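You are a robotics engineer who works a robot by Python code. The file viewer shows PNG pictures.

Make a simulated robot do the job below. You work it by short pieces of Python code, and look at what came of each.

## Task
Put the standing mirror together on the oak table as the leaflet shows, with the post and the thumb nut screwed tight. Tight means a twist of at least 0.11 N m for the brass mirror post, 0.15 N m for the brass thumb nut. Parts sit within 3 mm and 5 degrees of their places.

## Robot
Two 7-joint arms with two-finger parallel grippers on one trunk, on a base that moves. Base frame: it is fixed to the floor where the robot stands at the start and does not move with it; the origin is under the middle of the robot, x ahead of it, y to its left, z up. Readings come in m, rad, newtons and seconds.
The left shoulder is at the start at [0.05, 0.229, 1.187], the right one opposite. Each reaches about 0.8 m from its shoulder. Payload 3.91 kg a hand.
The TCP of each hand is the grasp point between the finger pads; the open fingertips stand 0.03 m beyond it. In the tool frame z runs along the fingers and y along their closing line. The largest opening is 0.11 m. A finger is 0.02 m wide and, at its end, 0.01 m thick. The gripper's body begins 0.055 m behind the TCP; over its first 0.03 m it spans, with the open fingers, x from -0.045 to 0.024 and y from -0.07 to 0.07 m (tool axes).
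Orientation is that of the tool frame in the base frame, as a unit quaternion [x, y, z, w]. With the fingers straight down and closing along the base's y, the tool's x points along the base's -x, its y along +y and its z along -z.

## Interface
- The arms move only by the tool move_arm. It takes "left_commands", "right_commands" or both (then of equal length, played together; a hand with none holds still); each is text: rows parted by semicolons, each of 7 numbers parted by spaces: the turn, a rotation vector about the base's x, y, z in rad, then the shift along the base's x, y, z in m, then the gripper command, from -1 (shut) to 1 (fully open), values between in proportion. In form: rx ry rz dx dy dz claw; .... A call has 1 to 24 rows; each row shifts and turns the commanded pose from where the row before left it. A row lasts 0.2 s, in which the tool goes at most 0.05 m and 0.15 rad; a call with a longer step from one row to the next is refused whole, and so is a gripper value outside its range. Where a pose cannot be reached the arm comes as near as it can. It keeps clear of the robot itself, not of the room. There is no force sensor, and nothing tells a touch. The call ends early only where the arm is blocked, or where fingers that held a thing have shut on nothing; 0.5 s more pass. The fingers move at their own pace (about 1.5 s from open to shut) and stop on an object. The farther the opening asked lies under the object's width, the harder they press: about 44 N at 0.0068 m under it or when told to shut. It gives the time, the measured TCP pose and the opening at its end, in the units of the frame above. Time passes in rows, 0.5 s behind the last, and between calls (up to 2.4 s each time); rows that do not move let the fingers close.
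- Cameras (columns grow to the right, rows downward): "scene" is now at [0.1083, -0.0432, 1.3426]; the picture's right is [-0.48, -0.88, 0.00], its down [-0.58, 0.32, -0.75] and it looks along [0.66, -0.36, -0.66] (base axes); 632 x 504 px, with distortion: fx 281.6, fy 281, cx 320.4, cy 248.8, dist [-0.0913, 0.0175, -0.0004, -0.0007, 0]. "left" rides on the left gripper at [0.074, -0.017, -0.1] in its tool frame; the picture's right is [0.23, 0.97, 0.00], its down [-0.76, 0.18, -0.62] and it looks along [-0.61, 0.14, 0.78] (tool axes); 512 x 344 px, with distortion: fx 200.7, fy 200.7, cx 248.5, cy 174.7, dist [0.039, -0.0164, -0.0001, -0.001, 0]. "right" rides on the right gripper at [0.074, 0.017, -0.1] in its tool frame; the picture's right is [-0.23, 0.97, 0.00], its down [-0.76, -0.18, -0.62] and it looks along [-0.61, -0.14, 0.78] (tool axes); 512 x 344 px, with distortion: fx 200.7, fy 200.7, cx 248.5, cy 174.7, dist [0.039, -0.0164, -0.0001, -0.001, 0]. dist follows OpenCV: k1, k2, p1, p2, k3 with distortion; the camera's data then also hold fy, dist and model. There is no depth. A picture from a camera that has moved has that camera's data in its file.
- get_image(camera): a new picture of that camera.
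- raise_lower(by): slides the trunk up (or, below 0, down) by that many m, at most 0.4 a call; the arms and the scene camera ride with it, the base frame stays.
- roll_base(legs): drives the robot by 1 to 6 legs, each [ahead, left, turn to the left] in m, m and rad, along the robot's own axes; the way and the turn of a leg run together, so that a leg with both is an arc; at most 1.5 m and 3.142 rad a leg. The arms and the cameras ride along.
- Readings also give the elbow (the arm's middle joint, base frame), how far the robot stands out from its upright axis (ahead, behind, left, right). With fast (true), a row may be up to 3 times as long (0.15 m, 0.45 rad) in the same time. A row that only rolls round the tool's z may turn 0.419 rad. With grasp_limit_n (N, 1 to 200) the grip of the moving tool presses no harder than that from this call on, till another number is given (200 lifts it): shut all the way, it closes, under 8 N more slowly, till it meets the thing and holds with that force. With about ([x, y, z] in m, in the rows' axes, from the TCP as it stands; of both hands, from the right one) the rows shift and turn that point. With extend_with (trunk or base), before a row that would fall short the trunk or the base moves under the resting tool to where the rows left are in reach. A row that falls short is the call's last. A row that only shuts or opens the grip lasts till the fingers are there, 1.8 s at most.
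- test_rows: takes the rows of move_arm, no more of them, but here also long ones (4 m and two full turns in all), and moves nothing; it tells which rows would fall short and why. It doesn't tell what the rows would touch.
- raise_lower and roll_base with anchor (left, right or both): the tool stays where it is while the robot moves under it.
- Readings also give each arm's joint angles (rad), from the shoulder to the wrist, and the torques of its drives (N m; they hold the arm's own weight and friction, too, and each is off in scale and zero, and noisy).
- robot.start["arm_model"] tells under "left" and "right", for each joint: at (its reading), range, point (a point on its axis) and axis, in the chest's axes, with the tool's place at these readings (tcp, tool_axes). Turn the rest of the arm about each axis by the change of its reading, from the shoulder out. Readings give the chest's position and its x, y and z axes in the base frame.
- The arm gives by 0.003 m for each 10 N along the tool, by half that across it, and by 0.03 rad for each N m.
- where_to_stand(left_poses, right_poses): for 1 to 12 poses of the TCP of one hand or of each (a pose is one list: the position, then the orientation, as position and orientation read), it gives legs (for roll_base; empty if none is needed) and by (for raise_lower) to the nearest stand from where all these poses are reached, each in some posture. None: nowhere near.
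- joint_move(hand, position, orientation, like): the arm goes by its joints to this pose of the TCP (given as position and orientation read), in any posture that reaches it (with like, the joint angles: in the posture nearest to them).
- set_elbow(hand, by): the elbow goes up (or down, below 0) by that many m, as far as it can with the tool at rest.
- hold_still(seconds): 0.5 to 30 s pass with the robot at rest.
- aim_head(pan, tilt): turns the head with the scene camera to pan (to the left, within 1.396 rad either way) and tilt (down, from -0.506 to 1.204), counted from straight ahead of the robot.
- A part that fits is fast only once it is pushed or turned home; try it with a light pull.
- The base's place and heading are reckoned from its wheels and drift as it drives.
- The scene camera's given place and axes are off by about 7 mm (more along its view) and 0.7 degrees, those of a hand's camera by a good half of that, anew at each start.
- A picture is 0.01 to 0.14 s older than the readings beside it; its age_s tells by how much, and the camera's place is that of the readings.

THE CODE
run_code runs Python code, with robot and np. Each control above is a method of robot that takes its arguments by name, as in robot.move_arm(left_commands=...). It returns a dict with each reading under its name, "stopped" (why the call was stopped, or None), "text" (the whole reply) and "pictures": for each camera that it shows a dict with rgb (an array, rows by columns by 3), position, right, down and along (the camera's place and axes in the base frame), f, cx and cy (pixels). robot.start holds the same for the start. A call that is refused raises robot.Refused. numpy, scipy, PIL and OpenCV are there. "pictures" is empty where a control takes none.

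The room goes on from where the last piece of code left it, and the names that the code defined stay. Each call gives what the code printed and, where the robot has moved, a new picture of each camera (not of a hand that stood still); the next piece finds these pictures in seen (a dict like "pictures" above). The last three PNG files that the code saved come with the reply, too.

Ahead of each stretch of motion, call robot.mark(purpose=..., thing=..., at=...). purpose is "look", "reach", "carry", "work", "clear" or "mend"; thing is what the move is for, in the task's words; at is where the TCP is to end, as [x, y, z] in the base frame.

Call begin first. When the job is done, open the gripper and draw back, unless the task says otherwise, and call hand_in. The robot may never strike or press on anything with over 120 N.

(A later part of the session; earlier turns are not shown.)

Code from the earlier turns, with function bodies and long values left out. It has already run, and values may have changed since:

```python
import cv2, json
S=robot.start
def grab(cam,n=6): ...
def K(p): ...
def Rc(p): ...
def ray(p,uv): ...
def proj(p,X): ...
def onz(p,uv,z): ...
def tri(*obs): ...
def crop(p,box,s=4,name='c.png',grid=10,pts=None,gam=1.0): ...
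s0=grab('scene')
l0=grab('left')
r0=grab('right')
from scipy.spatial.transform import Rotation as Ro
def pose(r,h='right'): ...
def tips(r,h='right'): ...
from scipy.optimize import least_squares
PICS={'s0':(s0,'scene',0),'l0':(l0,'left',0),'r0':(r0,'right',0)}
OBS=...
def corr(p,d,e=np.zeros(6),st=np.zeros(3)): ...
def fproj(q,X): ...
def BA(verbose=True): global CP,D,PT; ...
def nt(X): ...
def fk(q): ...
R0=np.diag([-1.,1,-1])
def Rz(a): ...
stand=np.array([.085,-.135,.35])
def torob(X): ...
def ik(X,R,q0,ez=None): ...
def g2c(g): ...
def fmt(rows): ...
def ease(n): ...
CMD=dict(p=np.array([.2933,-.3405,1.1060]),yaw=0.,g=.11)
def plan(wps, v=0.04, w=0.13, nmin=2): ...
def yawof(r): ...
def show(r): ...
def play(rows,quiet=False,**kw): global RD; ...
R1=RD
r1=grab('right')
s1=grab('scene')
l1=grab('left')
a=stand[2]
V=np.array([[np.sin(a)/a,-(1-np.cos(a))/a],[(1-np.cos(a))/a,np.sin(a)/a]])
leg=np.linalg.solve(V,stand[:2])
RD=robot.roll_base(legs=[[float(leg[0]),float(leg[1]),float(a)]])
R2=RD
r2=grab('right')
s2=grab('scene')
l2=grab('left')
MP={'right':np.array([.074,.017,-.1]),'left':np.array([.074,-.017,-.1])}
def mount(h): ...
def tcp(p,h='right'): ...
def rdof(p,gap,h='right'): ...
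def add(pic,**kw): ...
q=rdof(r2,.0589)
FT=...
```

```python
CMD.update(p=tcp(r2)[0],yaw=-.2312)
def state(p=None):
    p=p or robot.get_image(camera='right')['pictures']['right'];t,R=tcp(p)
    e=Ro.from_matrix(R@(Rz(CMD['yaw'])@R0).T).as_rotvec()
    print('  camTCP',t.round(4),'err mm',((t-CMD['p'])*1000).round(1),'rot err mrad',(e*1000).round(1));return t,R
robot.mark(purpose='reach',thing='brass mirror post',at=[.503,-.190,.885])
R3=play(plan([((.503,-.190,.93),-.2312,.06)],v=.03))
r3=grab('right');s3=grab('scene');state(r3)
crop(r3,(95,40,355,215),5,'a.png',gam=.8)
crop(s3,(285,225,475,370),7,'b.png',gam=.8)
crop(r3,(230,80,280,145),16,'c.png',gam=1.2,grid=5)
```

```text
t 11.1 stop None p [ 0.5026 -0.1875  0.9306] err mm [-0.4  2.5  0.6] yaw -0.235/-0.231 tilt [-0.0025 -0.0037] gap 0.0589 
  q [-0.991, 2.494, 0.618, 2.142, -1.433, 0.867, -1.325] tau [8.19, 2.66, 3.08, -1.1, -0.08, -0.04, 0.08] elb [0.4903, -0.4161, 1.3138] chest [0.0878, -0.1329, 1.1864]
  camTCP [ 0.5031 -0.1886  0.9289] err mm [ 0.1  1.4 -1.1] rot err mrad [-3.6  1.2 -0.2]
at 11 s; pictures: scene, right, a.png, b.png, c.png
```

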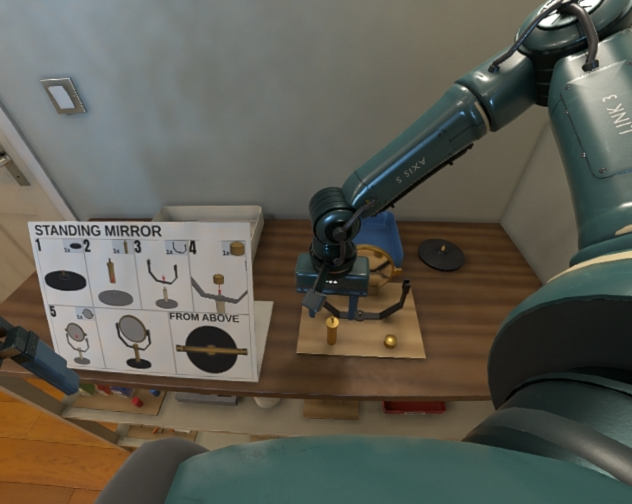

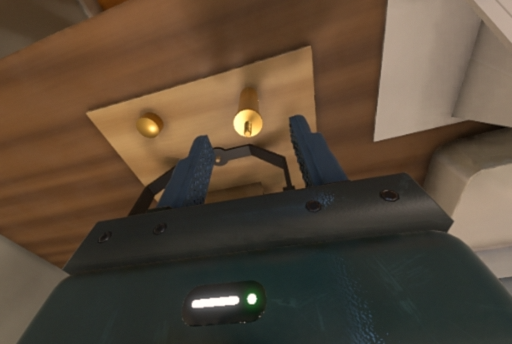

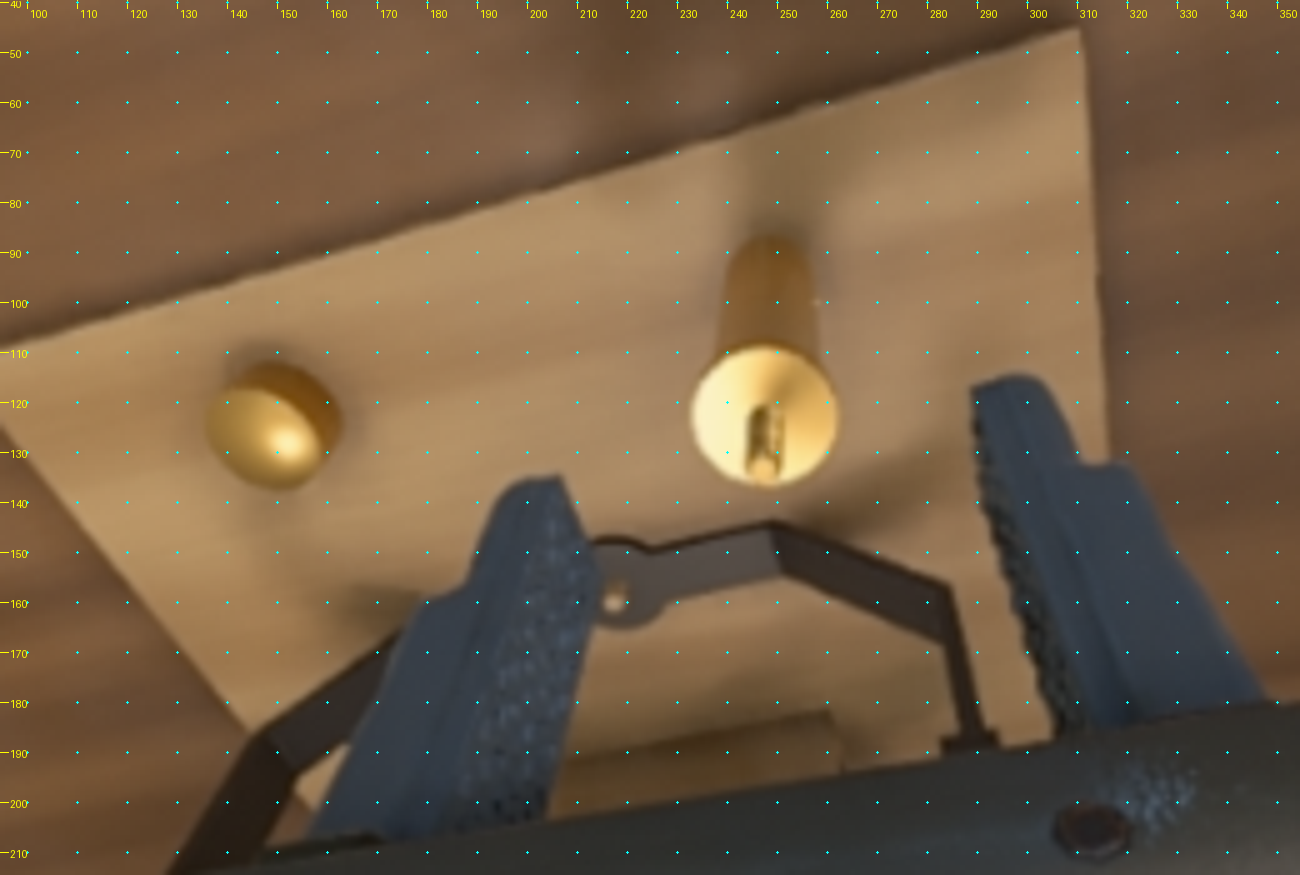

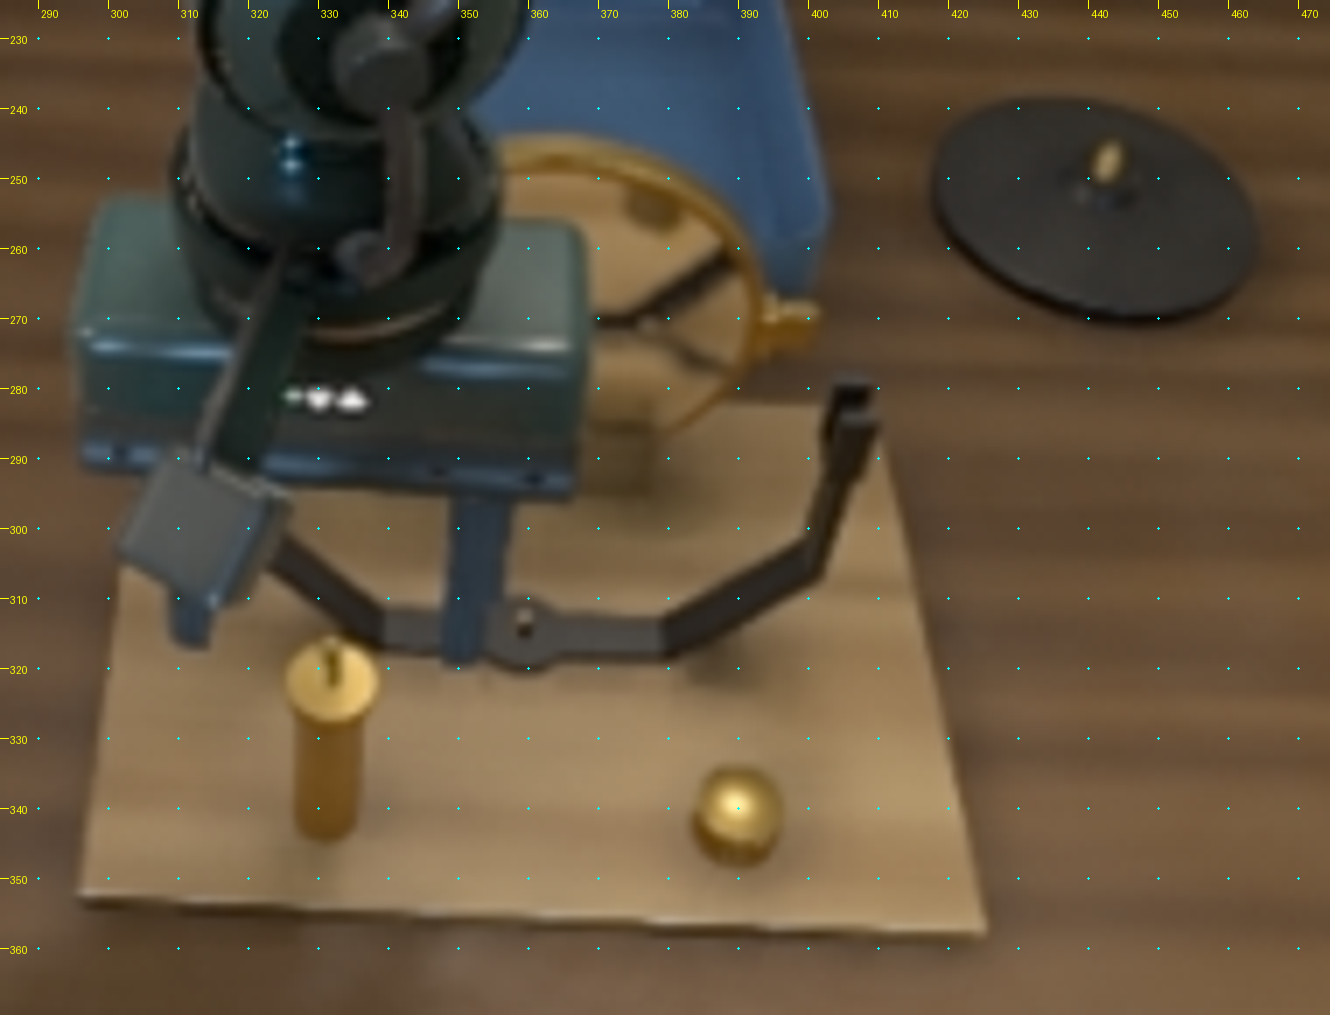

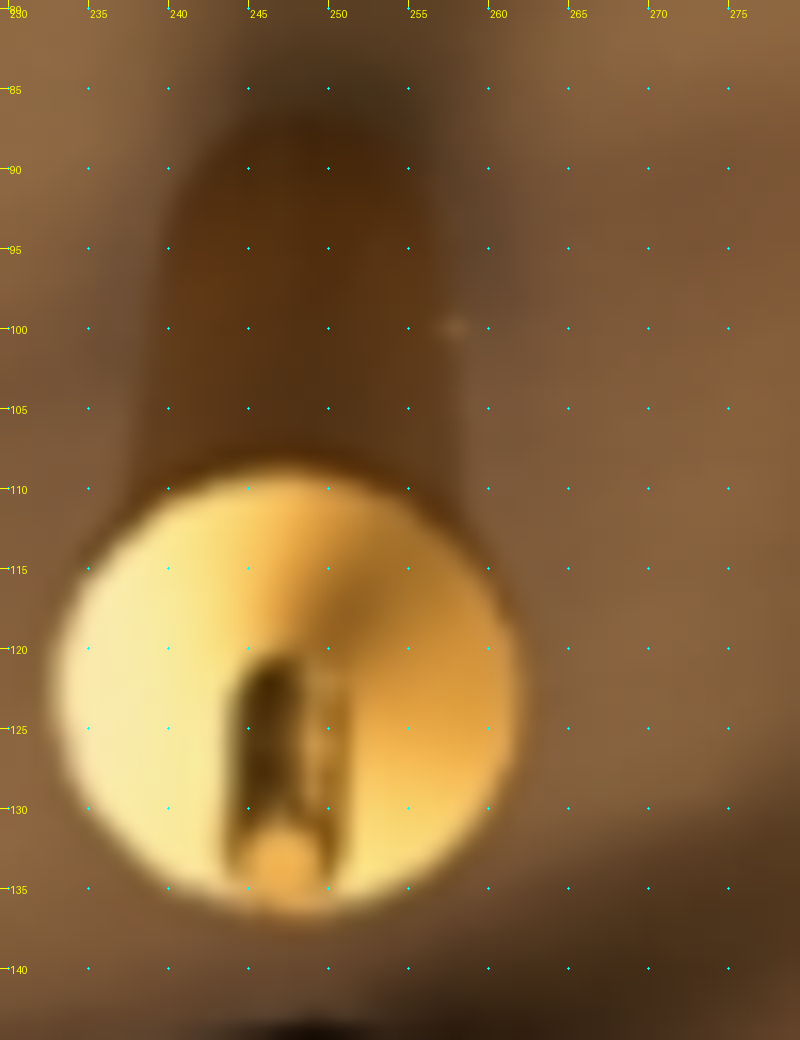

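```python
def subpix(p,uv,w=4):
    g=np.asarray(p['rgb']).mean(2).astype(np.float32)
    return tuple(cv2.cornerSubPix(g,np.array([[uv]],np.float32),(w,w),(-1,-1),(3,40,.01))[0,0].round(2).astype(float))
print(subpix(r3,(87,113)),subpix(r3,(310.5,45)),subpix(r3,(374,140.5)),subpix(r2,(132,95.7)),subpix(r2,(296.8,45.2)),subpix(r2,(347,118)),subpix(s2,(272,301)))
PICS.update(r3=(r3,'right',1),s3=(s3,'scene',1))
add('r3',posttip=(247.3,133.7),postflange=(247.5,122.9),yokehole=(217.8,158.1),nut=(147.3,127.3),matFR=(85.7,113),matFL=(310.7,45),yokeLb=(249.7,149.9),standC=(373.4,141))
add('r2',standC=(346.6,118.3));add('s2',standC=(272.6,301))
add('s3',posttip=(331.8,316.2),postflange=(331.8,321.8),matFR=(425.5,357.5),matFL=(295.6,352.3))
q=rdof(r3,.0589);FT+=[('s3',q,'right',1,1,(314,317.3)),('s3',q,'right',-1,1,(347.5,319.3))]
LEVEL=[['matFR','matFL','matBL'],['leafFR','leafFL'],['yokehole','yokeRb','yokeLb'],['pinL','pinR'],['yokeLtop','yokeLtop2','yokeRtop','yokeRtop2']]
BA()
c=CP['r3'];z=PT['postflange'][2]
print('flange dia',np.linalg.norm(onz(c,(233,122.9),z)-onz(c,(262,122.9),z)),'bottom',onz(c,(248,86.6),PT['matFL'][2]),onz(c,(239.5,95.5),PT['matFL'][2]),onz(c,(256.8,95.5),PT['matFL'][2]))
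print(robot.test_rows(right_commands='0 0 0 0 0 -0.05 0')['text'])
```

```text
(np.float64(85.16999816894531), np.float64(112.38999938964844)) (np.float64(309.8900146484375), np.float64(44.7599983215332)) (np.float64(373.3599853515625), np.float64(141.1699981689453)) (np.float64(132.0500030517578), np.float64(95.62000274658203)) (np.float64(296.6300048828125), np.float64(45.18000030517578)) (np.float64(346.3800048828125), np.float64(118.25)) (np.float64(273.2200012207031), np.float64(300.9599914550781))
scene [ -1.6   7.5   5.6  -6.5 -10.8   6.2] +- [1.6 1.7 1.1 3.4 3.1 1.8]
left [ -0.6   3.7  10.1 -10.6  -1.6   7. ] +- [0.5 0.7 0.6 4.3 3.1 2.2]
right [ 0.1  4.3 -0.1 -9.7 -0.9 -5.2] +- [0.4 0.6 0.6 3.1 2.3 1.8]
st [-0.001  -0.0003  0.0105] ft [-0.0006 -0.    ] cost 48.9
posttip [ 0.5029 -0.19    0.892 ] [0.7 0.5 1.2]
postflange [ 0.5029 -0.19    0.8735] [0.7 0.5 1.4]
yokehole [ 0.5552 -0.2614  0.8105] [1.  0.8 1.6]
nut [ 0.4802 -0.308   0.8168] [0.8 1.  1.7]
matFR [ 0.4385 -0.3716  0.8012] [0.8 1.  1.4]
matFL [ 0.4882 -0.1155  0.8013] [0.7 0.6 1.4]
matBL [ 0.6856 -0.1549  0.8013] [1.9 1.3 1.4]
yokeRb [ 0.5452 -0.3043  0.8103] [1.1 1.  1.6]
yokeLb [ 0.563  -0.2175  0.8104] [1.  0.7 1.6]
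yokeLtop [ 0.5638 -0.1792  0.925 ] [1.1 0.7 1.4]
leafFR [ 0.4388 -0.0383  0.798 ] [1.  0.8 1.9]
leafFL [0.5101 0.3806 0.798 ] [2.2 2.6 2. ]
leafC [0.4833 0.0398 0.8566] [1.2 1.  1.9]
leafE1 [ 0.4722 -0.0276  0.8555] [1.  0.8 1.6]
leafE2 [0.4951 0.1073 0.8559] [1.5 1.3 2.1]
leafN [0.5475 0.0031 0.9768] [3.3 1.  3.8]
leafX [ 0.507  -0.0404  0.922 ] [1.1 0.7 1.5]
tblFR [ 0.3074 -0.7185  0.7907] [3.  9.5 9.1]
yokeLtop2 [ 0.5773 -0.1821  0.925 ] [1.3 0.7 1.5]
yokeRtop [ 0.5319 -0.3397  0.925 ] [1.1 1.3 1.5]
pinL [ 0.6462 -0.1906  0.8858] [5.4 1.2 5.6]
yokeRtop2 [ 0.5452 -0.3432  0.925 ] [1.6 1.3 1.5]
pinR [ 0.6084 -0.3628  0.8858] [5.5 3.4 5.6]
studtip [ 0.7234 -0.5348  0.8336] [16.5 13.1 15. ]
basec [ 0.7234 -0.5369  0.8029] [16.4 13.1 15.8]
standC [ 0.6275 -0.0711  0.8   ] [2.4 1.  3.1]
[('ft', 's0', array([-2. , -0.1])), ('ft', 's2', array([ 0.9, -1. ])), ('ft', 's2', array([-0.2, -1.3])), ('ft', 's3', array([ 1. , -0.1]))]
flange dia 0.024346080320872116 bottom [ 0.49491259 -0.18638836  0.80129727] [ 0.49910824 -0.19908004  0.80129727] [ 0.50761426 -0.18172718  0.80129727]
every row is in reach
at 11 s; pictures: scene
```

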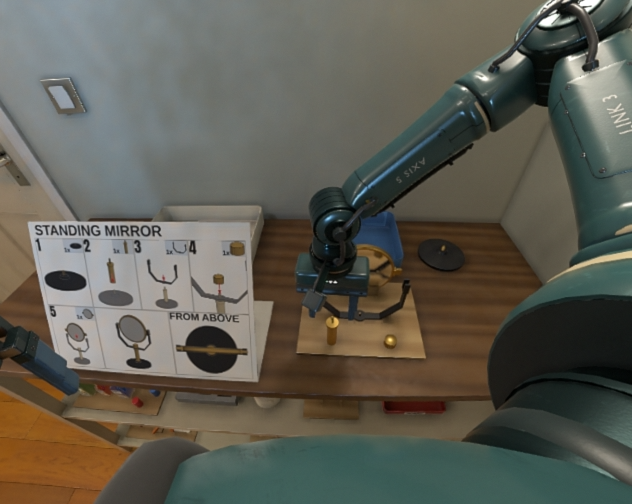

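```python
rows=plan([((.503,-.1912,.886),-.2312,.045)],v=.02)
R4=play(rows);r4=grab('right');state(r4)
def cc(p,cam='right'): return corr(p,D[cam])
def circle(c,r,n=24,R=np.eye(3)):
    a=np.linspace(0,2*np.pi,n,endpoint=False);return np.array(c)+np.c_[r*np.cos(a),r*np.sin(a),0*a]@R.T
pp=PT['postflange']
crop(r4,(200,80,300,190),9,'a.png',gam=.8,pts=fproj(cc(r4),np.vstack([circle(pp,.012),circle([pp[0],pp[1],.802],.0095)])))
```

```text
t 12.0 stop None p [ 0.4998 -0.1885  0.886 ] err mm [-3.2  2.7  0. ] yaw -0.233/-0.231 tilt [-0.0044 -0.0035] gap 0.0449 
  q [-1.105, 2.543, 0.576, 2.101, -1.548, 0.778, -1.25] tau [8.68, 1.8, 3.02, -0.86, -0.06, 0.02, 0.07] elb [0.501, -0.397, 1.2912] chest [0.0877, -0.1328, 1.1864]
  camTCP [ 0.5007 -0.1896  0.8853] err mm [-2.3  1.6 -0.7] rot err mrad [-5.3  4.2 -1.4]
at 12 s; pictures: scene, right, a.png
```

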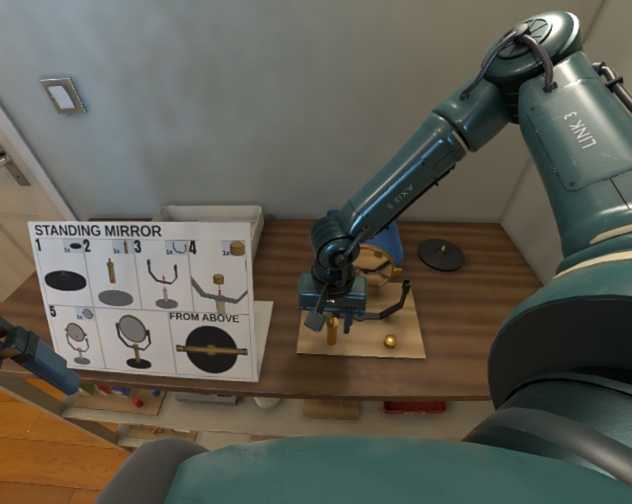

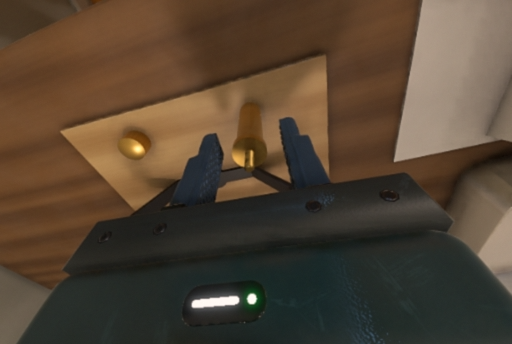

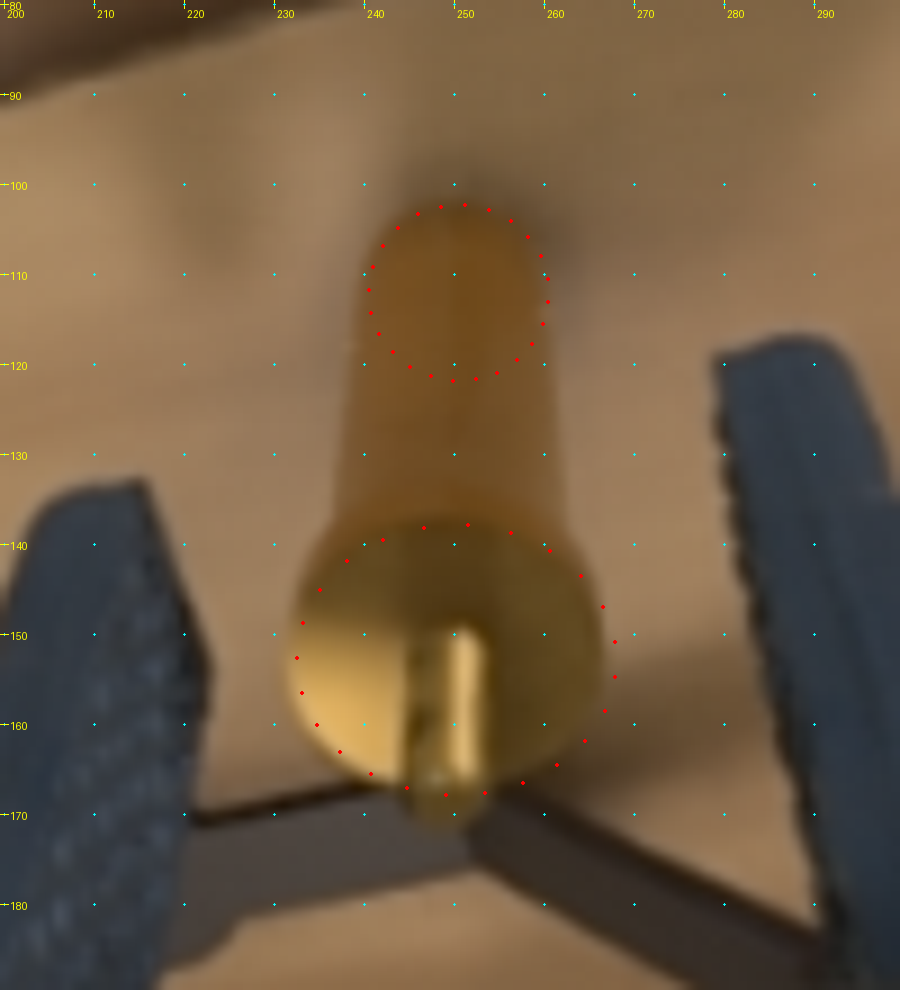

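```python
R5=play([[0,0,0,.002,-.001,0,g2c(.036)],[0,0,0,0,0,0,-1]]);r5=grab('right');state(r5)
crop(r5,(200,80,300,190),9,'a.png',gam=.8,pts=fproj(cc(r5),np.vstack([circle(pp,.012),circle([pp[0],pp[1],.802],.0095)])))
print(onz(CP['s2'],(441,253.8),.807),onz(CP['s2'],(443.2,245.6),.830))
for uv in [(358,244.8),(403,255),(396,213),(380,212)]: print(onz(CP['s3'],uv,.955).round(3),onz(CP['s3'],uv,.87).round(3))
```

```text
t 12.7 stop None p [ 0.5031 -0.1903  0.8857] err mm [-1.9  1.9 -0.3] yaw -0.233/-0.231 tilt [-0.0044 -0.0035] gap 0.0228 
  q [-1.101, 2.534, 0.572, 2.098, -1.545, 0.778, -1.264] tau [8.67, 1.34, 2.79, -0.95, -0.05, 0.16, -0.01] elb [0.5011, -0.3999, 1.2905] chest [0.0876, -0.1328, 1.1864]
  camTCP [ 0.5033 -0.1929  0.8856] err mm [-1.7 -0.7 -0.4] rot err mrad [-4.1  3.9 -0.3]
[ 0.71881102 -0.53423298  0.807     ] [ 0.72673167 -0.53782751  0.83      ]
[ 0.624 -0.263  0.955] [ 0.719 -0.292  0.87 ]
[ 0.581 -0.344  0.955] [ 0.666 -0.391  0.87 ]
[ 0.723 -0.378  0.955] [ 0.84  -0.433  0.87 ]
[ 0.732 -0.342  0.955] [ 0.851 -0.389  0.87 ]
at 13 s; pictures: scene, right, a.png
```

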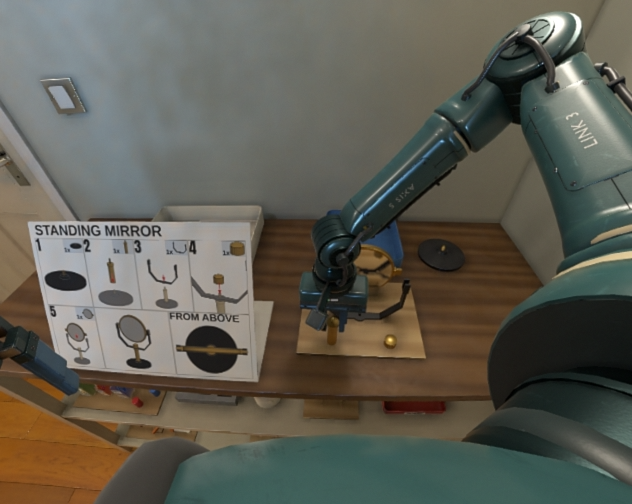

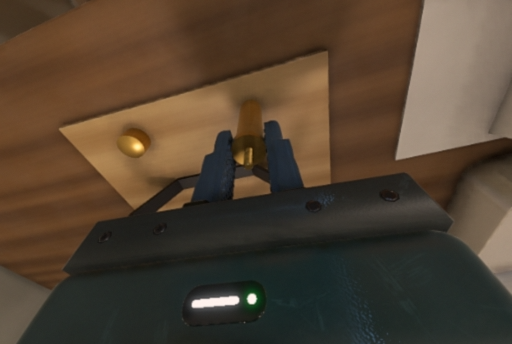

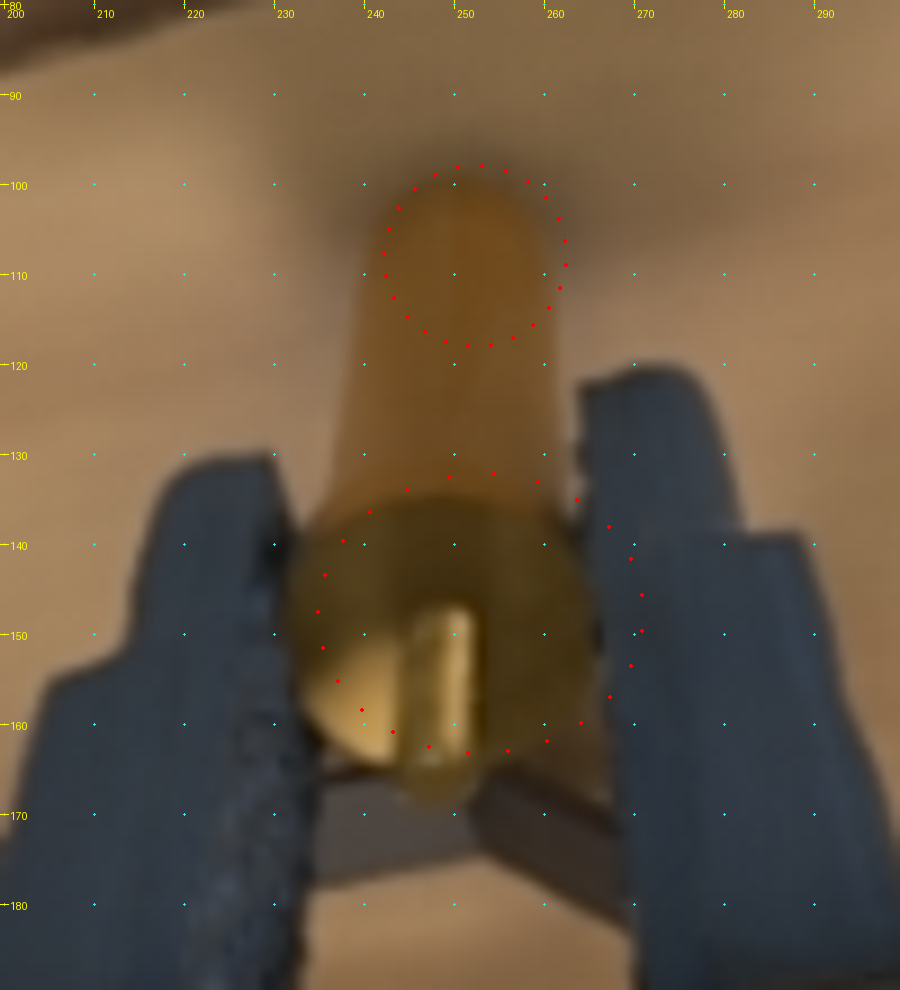

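```python
robot.mark(purpose='carry',thing='brass mirror post',at=[.72,-.535,.91])
CMD['g']=0
rows=plan([((.503,-.195,.96),-.2312,0),((.50,-.28,1.03),-.2312,0),((.56,-.42,1.04),-.24,0),((.69,-.52,1.01),-.25,0),((.722,-.536,.965),-.25,0)],v=.04)
print(len(rows),robot.test_rows(right_commands=fmt(rows))['text'])
R6=play(rows);r6=grab('right');s6=grab('scene');state(r6);print([l for l in R6['text'].split('\n') if 'allow' in l])
crop(r6,(185,35,315,185),8,'a.png',gam=.7)
crop(s6,(400,150,510,280),8,'b.png',gam=.7)
```

```text
22 every row is in reach
t 17.6 stop None p [ 0.7214 -0.5339  0.9653] err mm [-0.6  2.1  0.3] yaw -0.251/-0.250 tilt [0. 0.] gap 0.0227 
  q [-0.997, 2.03, 0.456, 1.063, -1.04, 1.21, -2.813] tau [8.34, 7.89, 3.22, -3.17, -0.09, 0.04, 0.09] elb [0.4371, -0.5388, 1.2529] chest [0.0877, -0.1329, 1.1869]
  camTCP [ 0.7216 -0.5356  0.9644] err mm [-0.4  0.4 -0.6] rot err mrad [-1.3  0.9 -0.4]
["right joints allow a turn about the tool's z of: [6.283, -0.175]"]
at 18 s; pictures: scene, right, a.png, b.png
```

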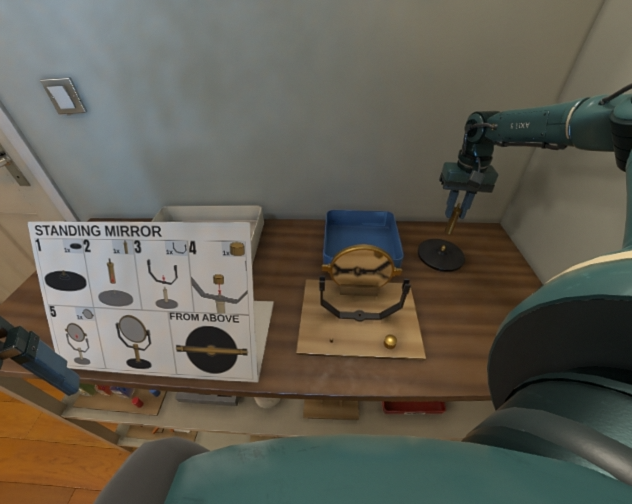

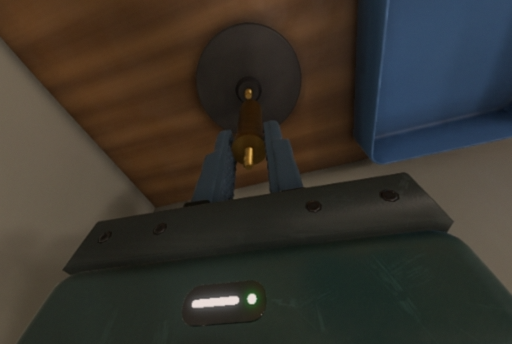

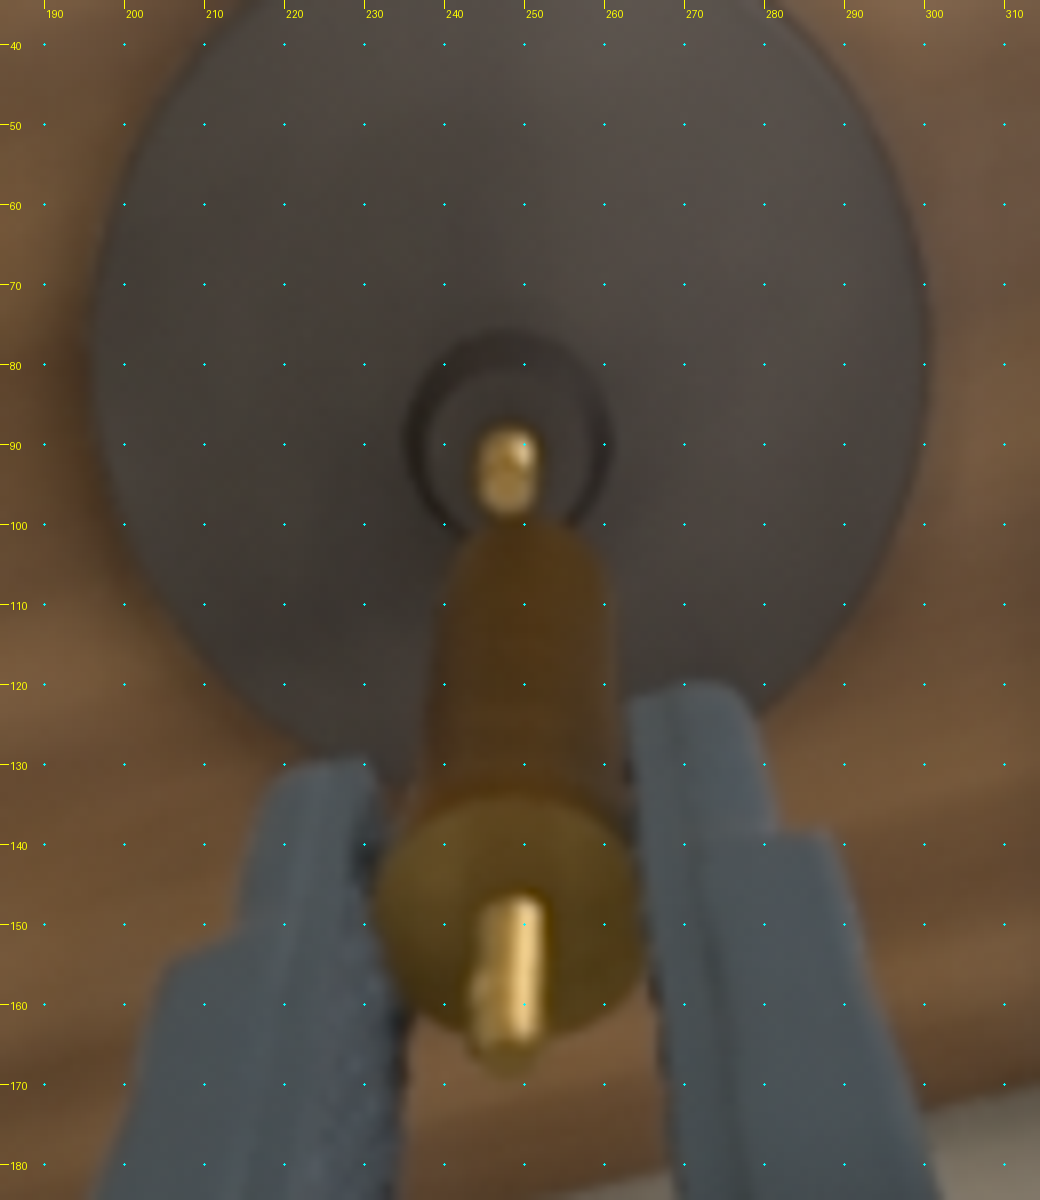

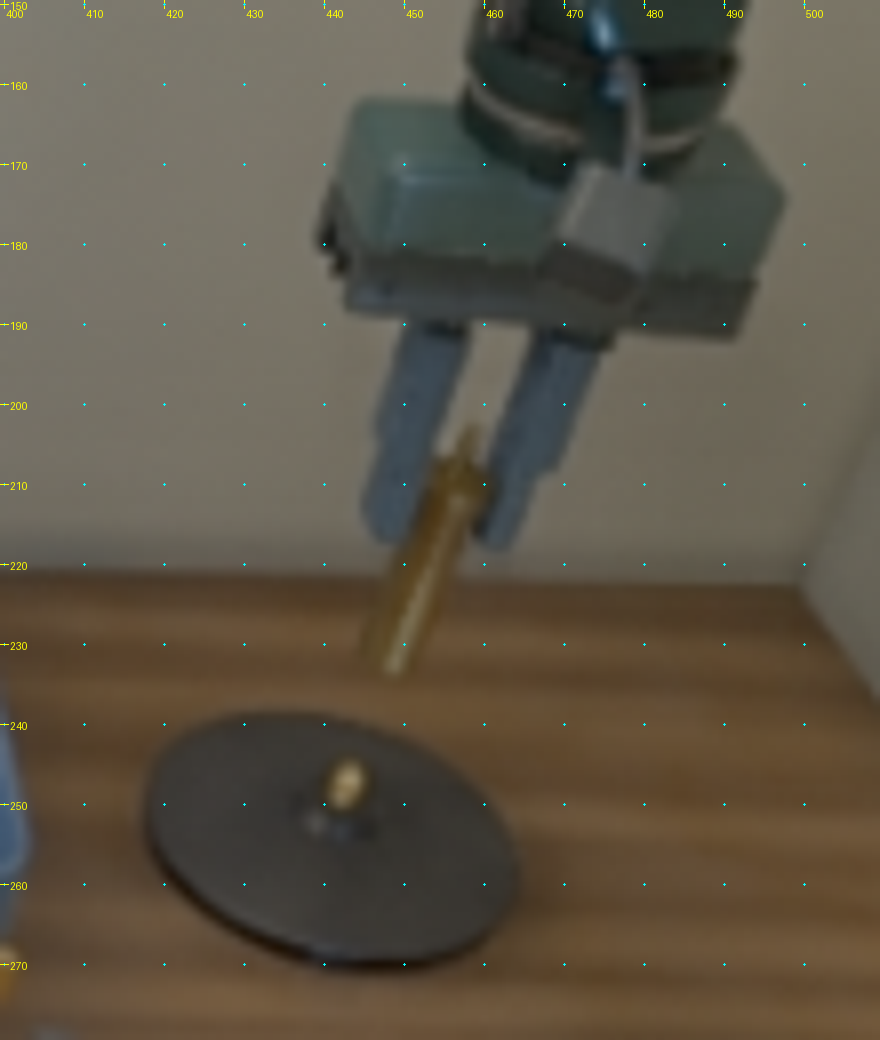

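```python
PICS.update(r4=(r4,'right',1),r5=(r5,'right',1),r6=(r6,'right',1),s6=(s6,'scene',1))
for n,p,a,b,c in(('r4',r4,(60,131),(326,54),(394,162)),('r5',r5,(59,128),(328,51),(396,160))):
    add(n,matFR=subpix(p,a),matFL=subpix(p,b),standC=subpix(p,c));print([np.round(OBS[k][n],1) for k in('matFR','matFL','standC')])
add('r4',postflange=(249.2,153.2),posttip=(248.6,168))
add('r6',studtip=(247.8,95.3),hub=(248,91.3),h6tip=(247.6,165),h6fl=(248.5,149.7),tblBR=subpix(r6,(156,207)))
add('s6',studtip=(443.2,245.9),hub=(441.6,250.3),h6tip=(458.8,203),h6fl=(457,208.8),tblBR=(499.5,222.7),matFR=(425.5,357.5),matFL=(295.6,352.3))
print(OBS['tblBR']);del OBS['tblBR']
q=rdof(r6,.0227);FT+=[('r6',q,'right',-1,1,(230.3,129.3)),('r6',q,'right',1,1,(263,121.8))]
BA()
for n,rd in(('r2',R2),('r3',R3),('r4',R4),('r5',R5),('r6',R6)):
    p=PICS[n][0];print(n,'fit-cam',((CP[n]['position']-cc(p)['position'])*1000).round(1),'read-cam',((pose(rd)[0]-tcp(p)[0])*1000).round(1))
t,R=tcp(r6)
for k in('h6tip','h6fl','studtip','hub'): print(k,(R.T@(PT[k]-t)).round(4))
def intool(p,uv,z):
    t,R=tcp(p);o,d=ray(cc(p),uv);o=R.T@(o-t);d=R.T@d;return (o+d*(z-o[2])/d[2]).round(4)
print(intool(r6,(248.5,149.7),.0125),intool(r6,(247.6,165),-.006),intool(r6,(249.7,98.6),.084),intool(r6,(239.6,109),.084),intool(r6,(260.3,109),.084))
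crop(r6,(215,70,285,175),11,'a.png',gam=.7,pts=fproj(cc(r6),np.vstack([circle(t+R@[0,0,.0125],.012,R=R),circle(t+R@[0,0,.084],.0095,R=R)])))
crop(s6,(310,235,420,355),10,'b.png',gam=.8)
```

```text
[array([ 59.3, 130.9]), array([324.7,  54.2]), array([393.2, 161.6])]
[array([ 57.8, 128.3]), array([327.2,  50.3]), array([394.9, 159.6])]
{'r6': (np.float64(156.0), np.float64(207.0)), 's6': (499.5, 222.7)}
scene [-3.1  6.9  5.5 -8.  -7.3  6.2] +- [1.4 1.6 1.1 3.1 2.5 1.6]
left [-0.5  3.8 10.2 -9.1 -2.4  7.5] +- [0.5 0.7 0.6 4.1 3.  2.2]
right [ 0.3  4.7 -0.1 -7.7 -2.  -4.6] +- [0.4 0.5 0.6 2.8 2.  1.7]
st [-0.0011 -0.0003  0.0098] ft [-0.0005 -0.    ] cost 62.6
posttip [ 0.5025 -0.1905  0.8914] [0.6 0.4 1.1]
postflange [ 0.5025 -0.1904  0.8738] [0.6 0.4 1.3]
yokehole [ 0.5547 -0.2621  0.81  ] [0.9 0.7 1.5]
nut [ 0.4795 -0.3086  0.8165] [0.7 0.9 1.6]
matFR [ 0.4372 -0.3721  0.8015] [0.6 0.9 1.1]
matFL [ 0.4876 -0.1161  0.8015] [0.5 0.5 1.1]
matBL [ 0.6845 -0.1556  0.8015] [1.7 1.2 1.2]
yokeRb [ 0.5446 -0.3051  0.8099] [1.  0.9 1.5]
yokeLb [ 0.5625 -0.2181  0.81  ] [0.9 0.6 1.5]
yokeLtop [ 0.5635 -0.1798  0.9247] [1.  0.6 1.4]
leafFR [ 0.4385 -0.0387  0.7981] [0.9 0.7 1.9]
leafFL [0.5104 0.3792 0.7981] [2.1 2.5 1.9]
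leafC [0.4833 0.0393 0.8564] [1.1 0.9 1.8]
leafE1 [ 0.4721 -0.0281  0.8553] [0.9 0.7 1.6]
leafE2 [0.4951 0.1067 0.8557] [1.4 1.3 2. ]
leafN [0.5474 0.0026 0.9767] [3.3 1.  3.8]
leafX [ 0.507  -0.0409  0.9216] [1.  0.7 1.4]
tblFR [ 0.3055 -0.7182  0.7915] [2.9 9.4 8.9]
yokeLtop2 [ 0.577  -0.1826  0.9247] [1.3 0.7 1.4]
yokeRtop [ 0.5314 -0.3404  0.9247] [1.1 1.2 1.4]
pinL [ 0.646  -0.1914  0.8853] [5.3 1.2 5.5]
yokeRtop2 [ 0.5447 -0.3439  0.9247] [1.6 1.3 1.4]
pinR [ 0.6079 -0.3639  0.8852] [5.4 3.3 5.5]
studtip [ 0.723  -0.5379  0.8316] [1.1 0.9 2.4]
basec [ 0.7248 -0.5406  0.8   ] [16.5 13.2 15.9]
standC [ 0.6268 -0.0719  0.7998] [1.8 0.9 2.1]
hub [ 0.7236 -0.5384  0.8143] [1.3 1.  3.2]
h6tip [ 0.719  -0.535   0.9724] [2.3 1.4 3.2]
h6fl [ 0.7186 -0.5343  0.9566] [1.9 1.2 3.1]
[('yokehole', 'l0', array([ 1. , -0.5])), ('matFR', 'r3', array([-1., -0.])), ('ft', 's0', array([-1.1, -0.1])), ('ft', 's0', array([-2.1, -0.1])), ('ft', 's2', array([ 0.9, -1. ])), ('ft', 's2', array([-0.2, -1.4])), ('ft', 'r6', array([-1. ,  0.8]))]
r2 fit-cam [-0.4 -0.1 -0.1] read-cam [-2.3  1.1  0.9]
r3 fit-cam [-0.3 -0.1  0.2] read-cam [-0.5  1.1  1.7]
r4 fit-cam [0.5 0.  0.2] read-cam [-0.9  1.1  0.7]
r5 fit-cam [ 0.1  0.9 -0.2] read-cam [-0.2  2.6  0.1]
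r6 fit-cam [0.2 0.2 0. ] read-cam [-0.2  1.7  0.9]
h6tip [ 0.0027 -0.     -0.008 ]
h6fl [0.0032 0.0005 0.0078]
studtip [-0.002  -0.0017  0.1327]
hub [-0.0027 -0.002   0.1501]
[ 0.0005 -0.0004  0.0125] [ 0.0014 -0.0006 -0.006 ] [0.01   0.0027 0.084 ] [ 0.0028 -0.0088  0.084 ] [-0.0016  0.0103  0.084 ]
at 18 s; pictures: a.png, b.png
```

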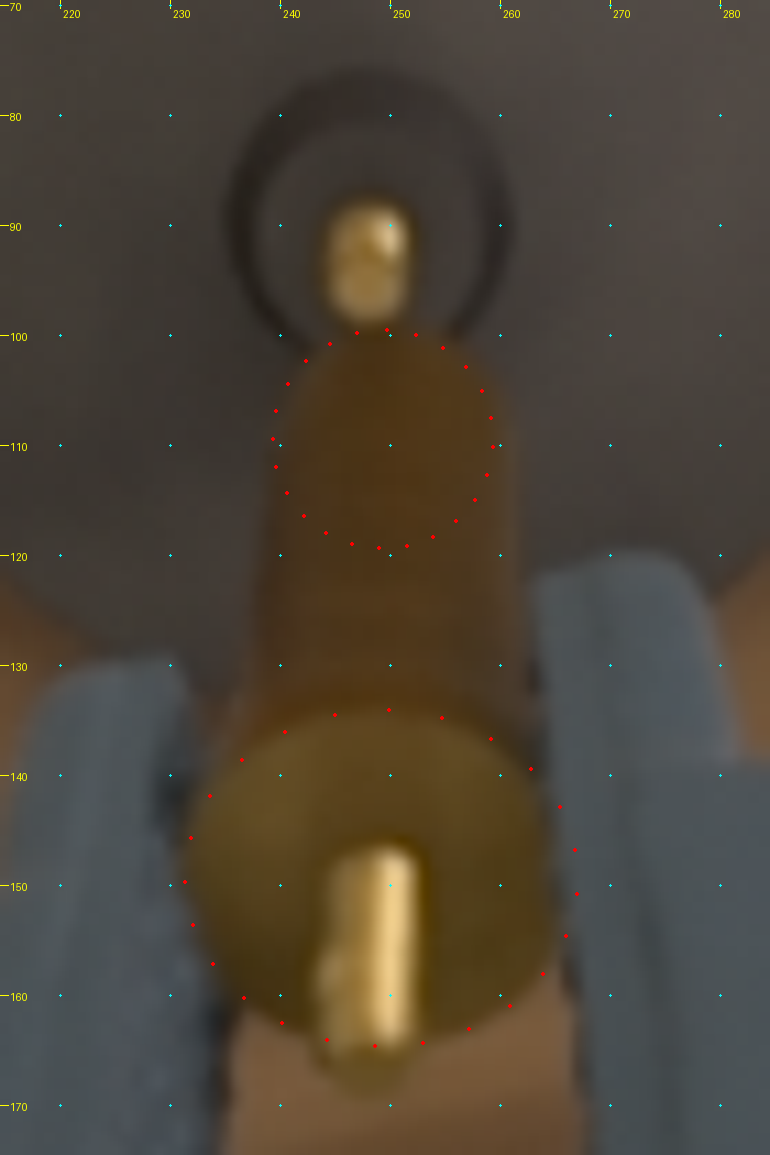

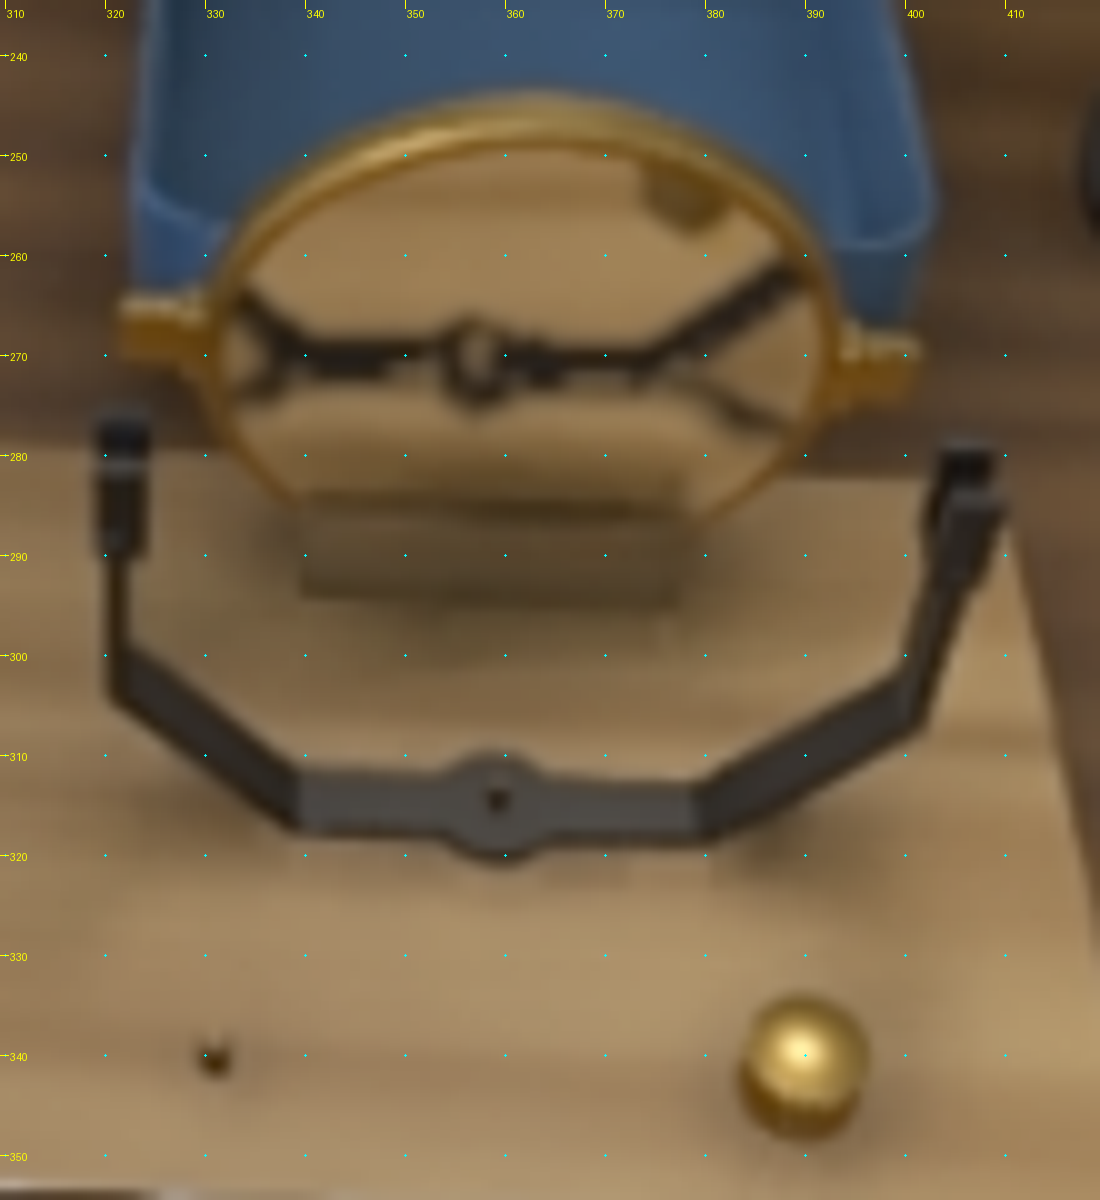

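```python
R7=play(plan([((.7238,-.5388,.923),-.25,0)],v=.015));r7=grab('right');s7=grab('scene');t,R=state(r7)
from scipy.ndimage import map_coordinates,gaussian_filter
def fitcircle(p,c,r,cam='right',ang=None,w=.003,ch=(1,0,-1),fixr=False,q=None,sign=0):
    q=q or cc(p,cam);g=gaussian_filter(np.asarray(p['rgb'],float)@np.array(ch,float),.6);c=np.array(c,float)
    A=np.linspace(0,2*np.pi,90,endpoint=False) if ang is None else ang
    for it in range(2):
        P=[];rr=r+np.linspace(-w,w,61)
        for a in A:
            X=c+np.outer(rr,[np.cos(a),np.sin(a),0]);uv=fproj(q,X);v=map_coordinates(g,[uv[:,1],uv[:,0]],order=3,prefilter=False)
            d=np.gradient(v);d=np.abs(d) if sign==0 else d*sign;k=d.argmax()
            if 2<k<58:P.append(X[k,:2])
        P=np.array(P)
        s=least_squares(lambda x:np.linalg.norm(P-x[:2],axis=1)-(r if fixr else x[2]),[c[0],c[1],r],loss='cauchy',f_scale=.0002)
        c[:2]=s.x[:2];r=s.x[2]
    return c.round(4),round(r,4),int((np.abs(s.fun)<.0004).sum())
for z in(.803,.807):
    print(z,[fitcircle(p,(.7235,-.538,z),.062,cam,w=.006,sign=1) for p,cam in((r6,'right'),(r7,'right'),(s6,'scene'))])
c=fitcircle(r7,(.7235,-.538,.805),.062,w=.006,sign=1)
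print('foot',t+R@[.0006,.0007,.084])
crop(r7,(175,15,325,185),6,'a.png',gam=.7,pts=fproj(cc(r7),circle(c[0],c[1],48)))
crop(s7,(410,200,480,275),12,'b.png',gam=.7)
```

```text
t 18.7 stop None p [ 0.7225 -0.5377  0.9236] err mm [-1.3  1.1  0.6] yaw -0.253/-0.250 tilt [-0.002   0.0003] gap 0.0227 
  q [-1.138, 2.047, 0.478, 1.014, -0.983, 1.119, -2.852] tau [8.48, 6.46, 3.08, -3.51, -0.03, 0.05, -0.01] elb [0.4448, -0.5324, 1.2364] chest [0.0878, -0.1329, 1.1869]
  camTCP [ 0.7227 -0.5395  0.9223] err mm [-1.1 -0.7 -0.7] rot err mrad [-0.9  0.9 -1.6]
0.803 [(array([ 0.7231, -0.5384,  0.803 ]), np.float64(0.065), 71), (array([ 0.7238, -0.5377,  0.803 ]), np.float64(0.0649), 68), (array([ 0.7244, -0.5389,  0.803 ]), np.float64(0.0649), 37)]
0.807 [(array([ 0.7221, -0.5379,  0.807 ]), np.float64(0.064), 71), (array([ 0.7226, -0.5371,  0.807 ]), np.float64(0.0638), 68), (array([ 0.7206, -0.536 ,  0.807 ]), np.float64(0.0644), 37)]
foot [ 0.72226856 -0.53873611  0.83827355]
at 19 s; pictures: scene, right, a.png, b.png
```

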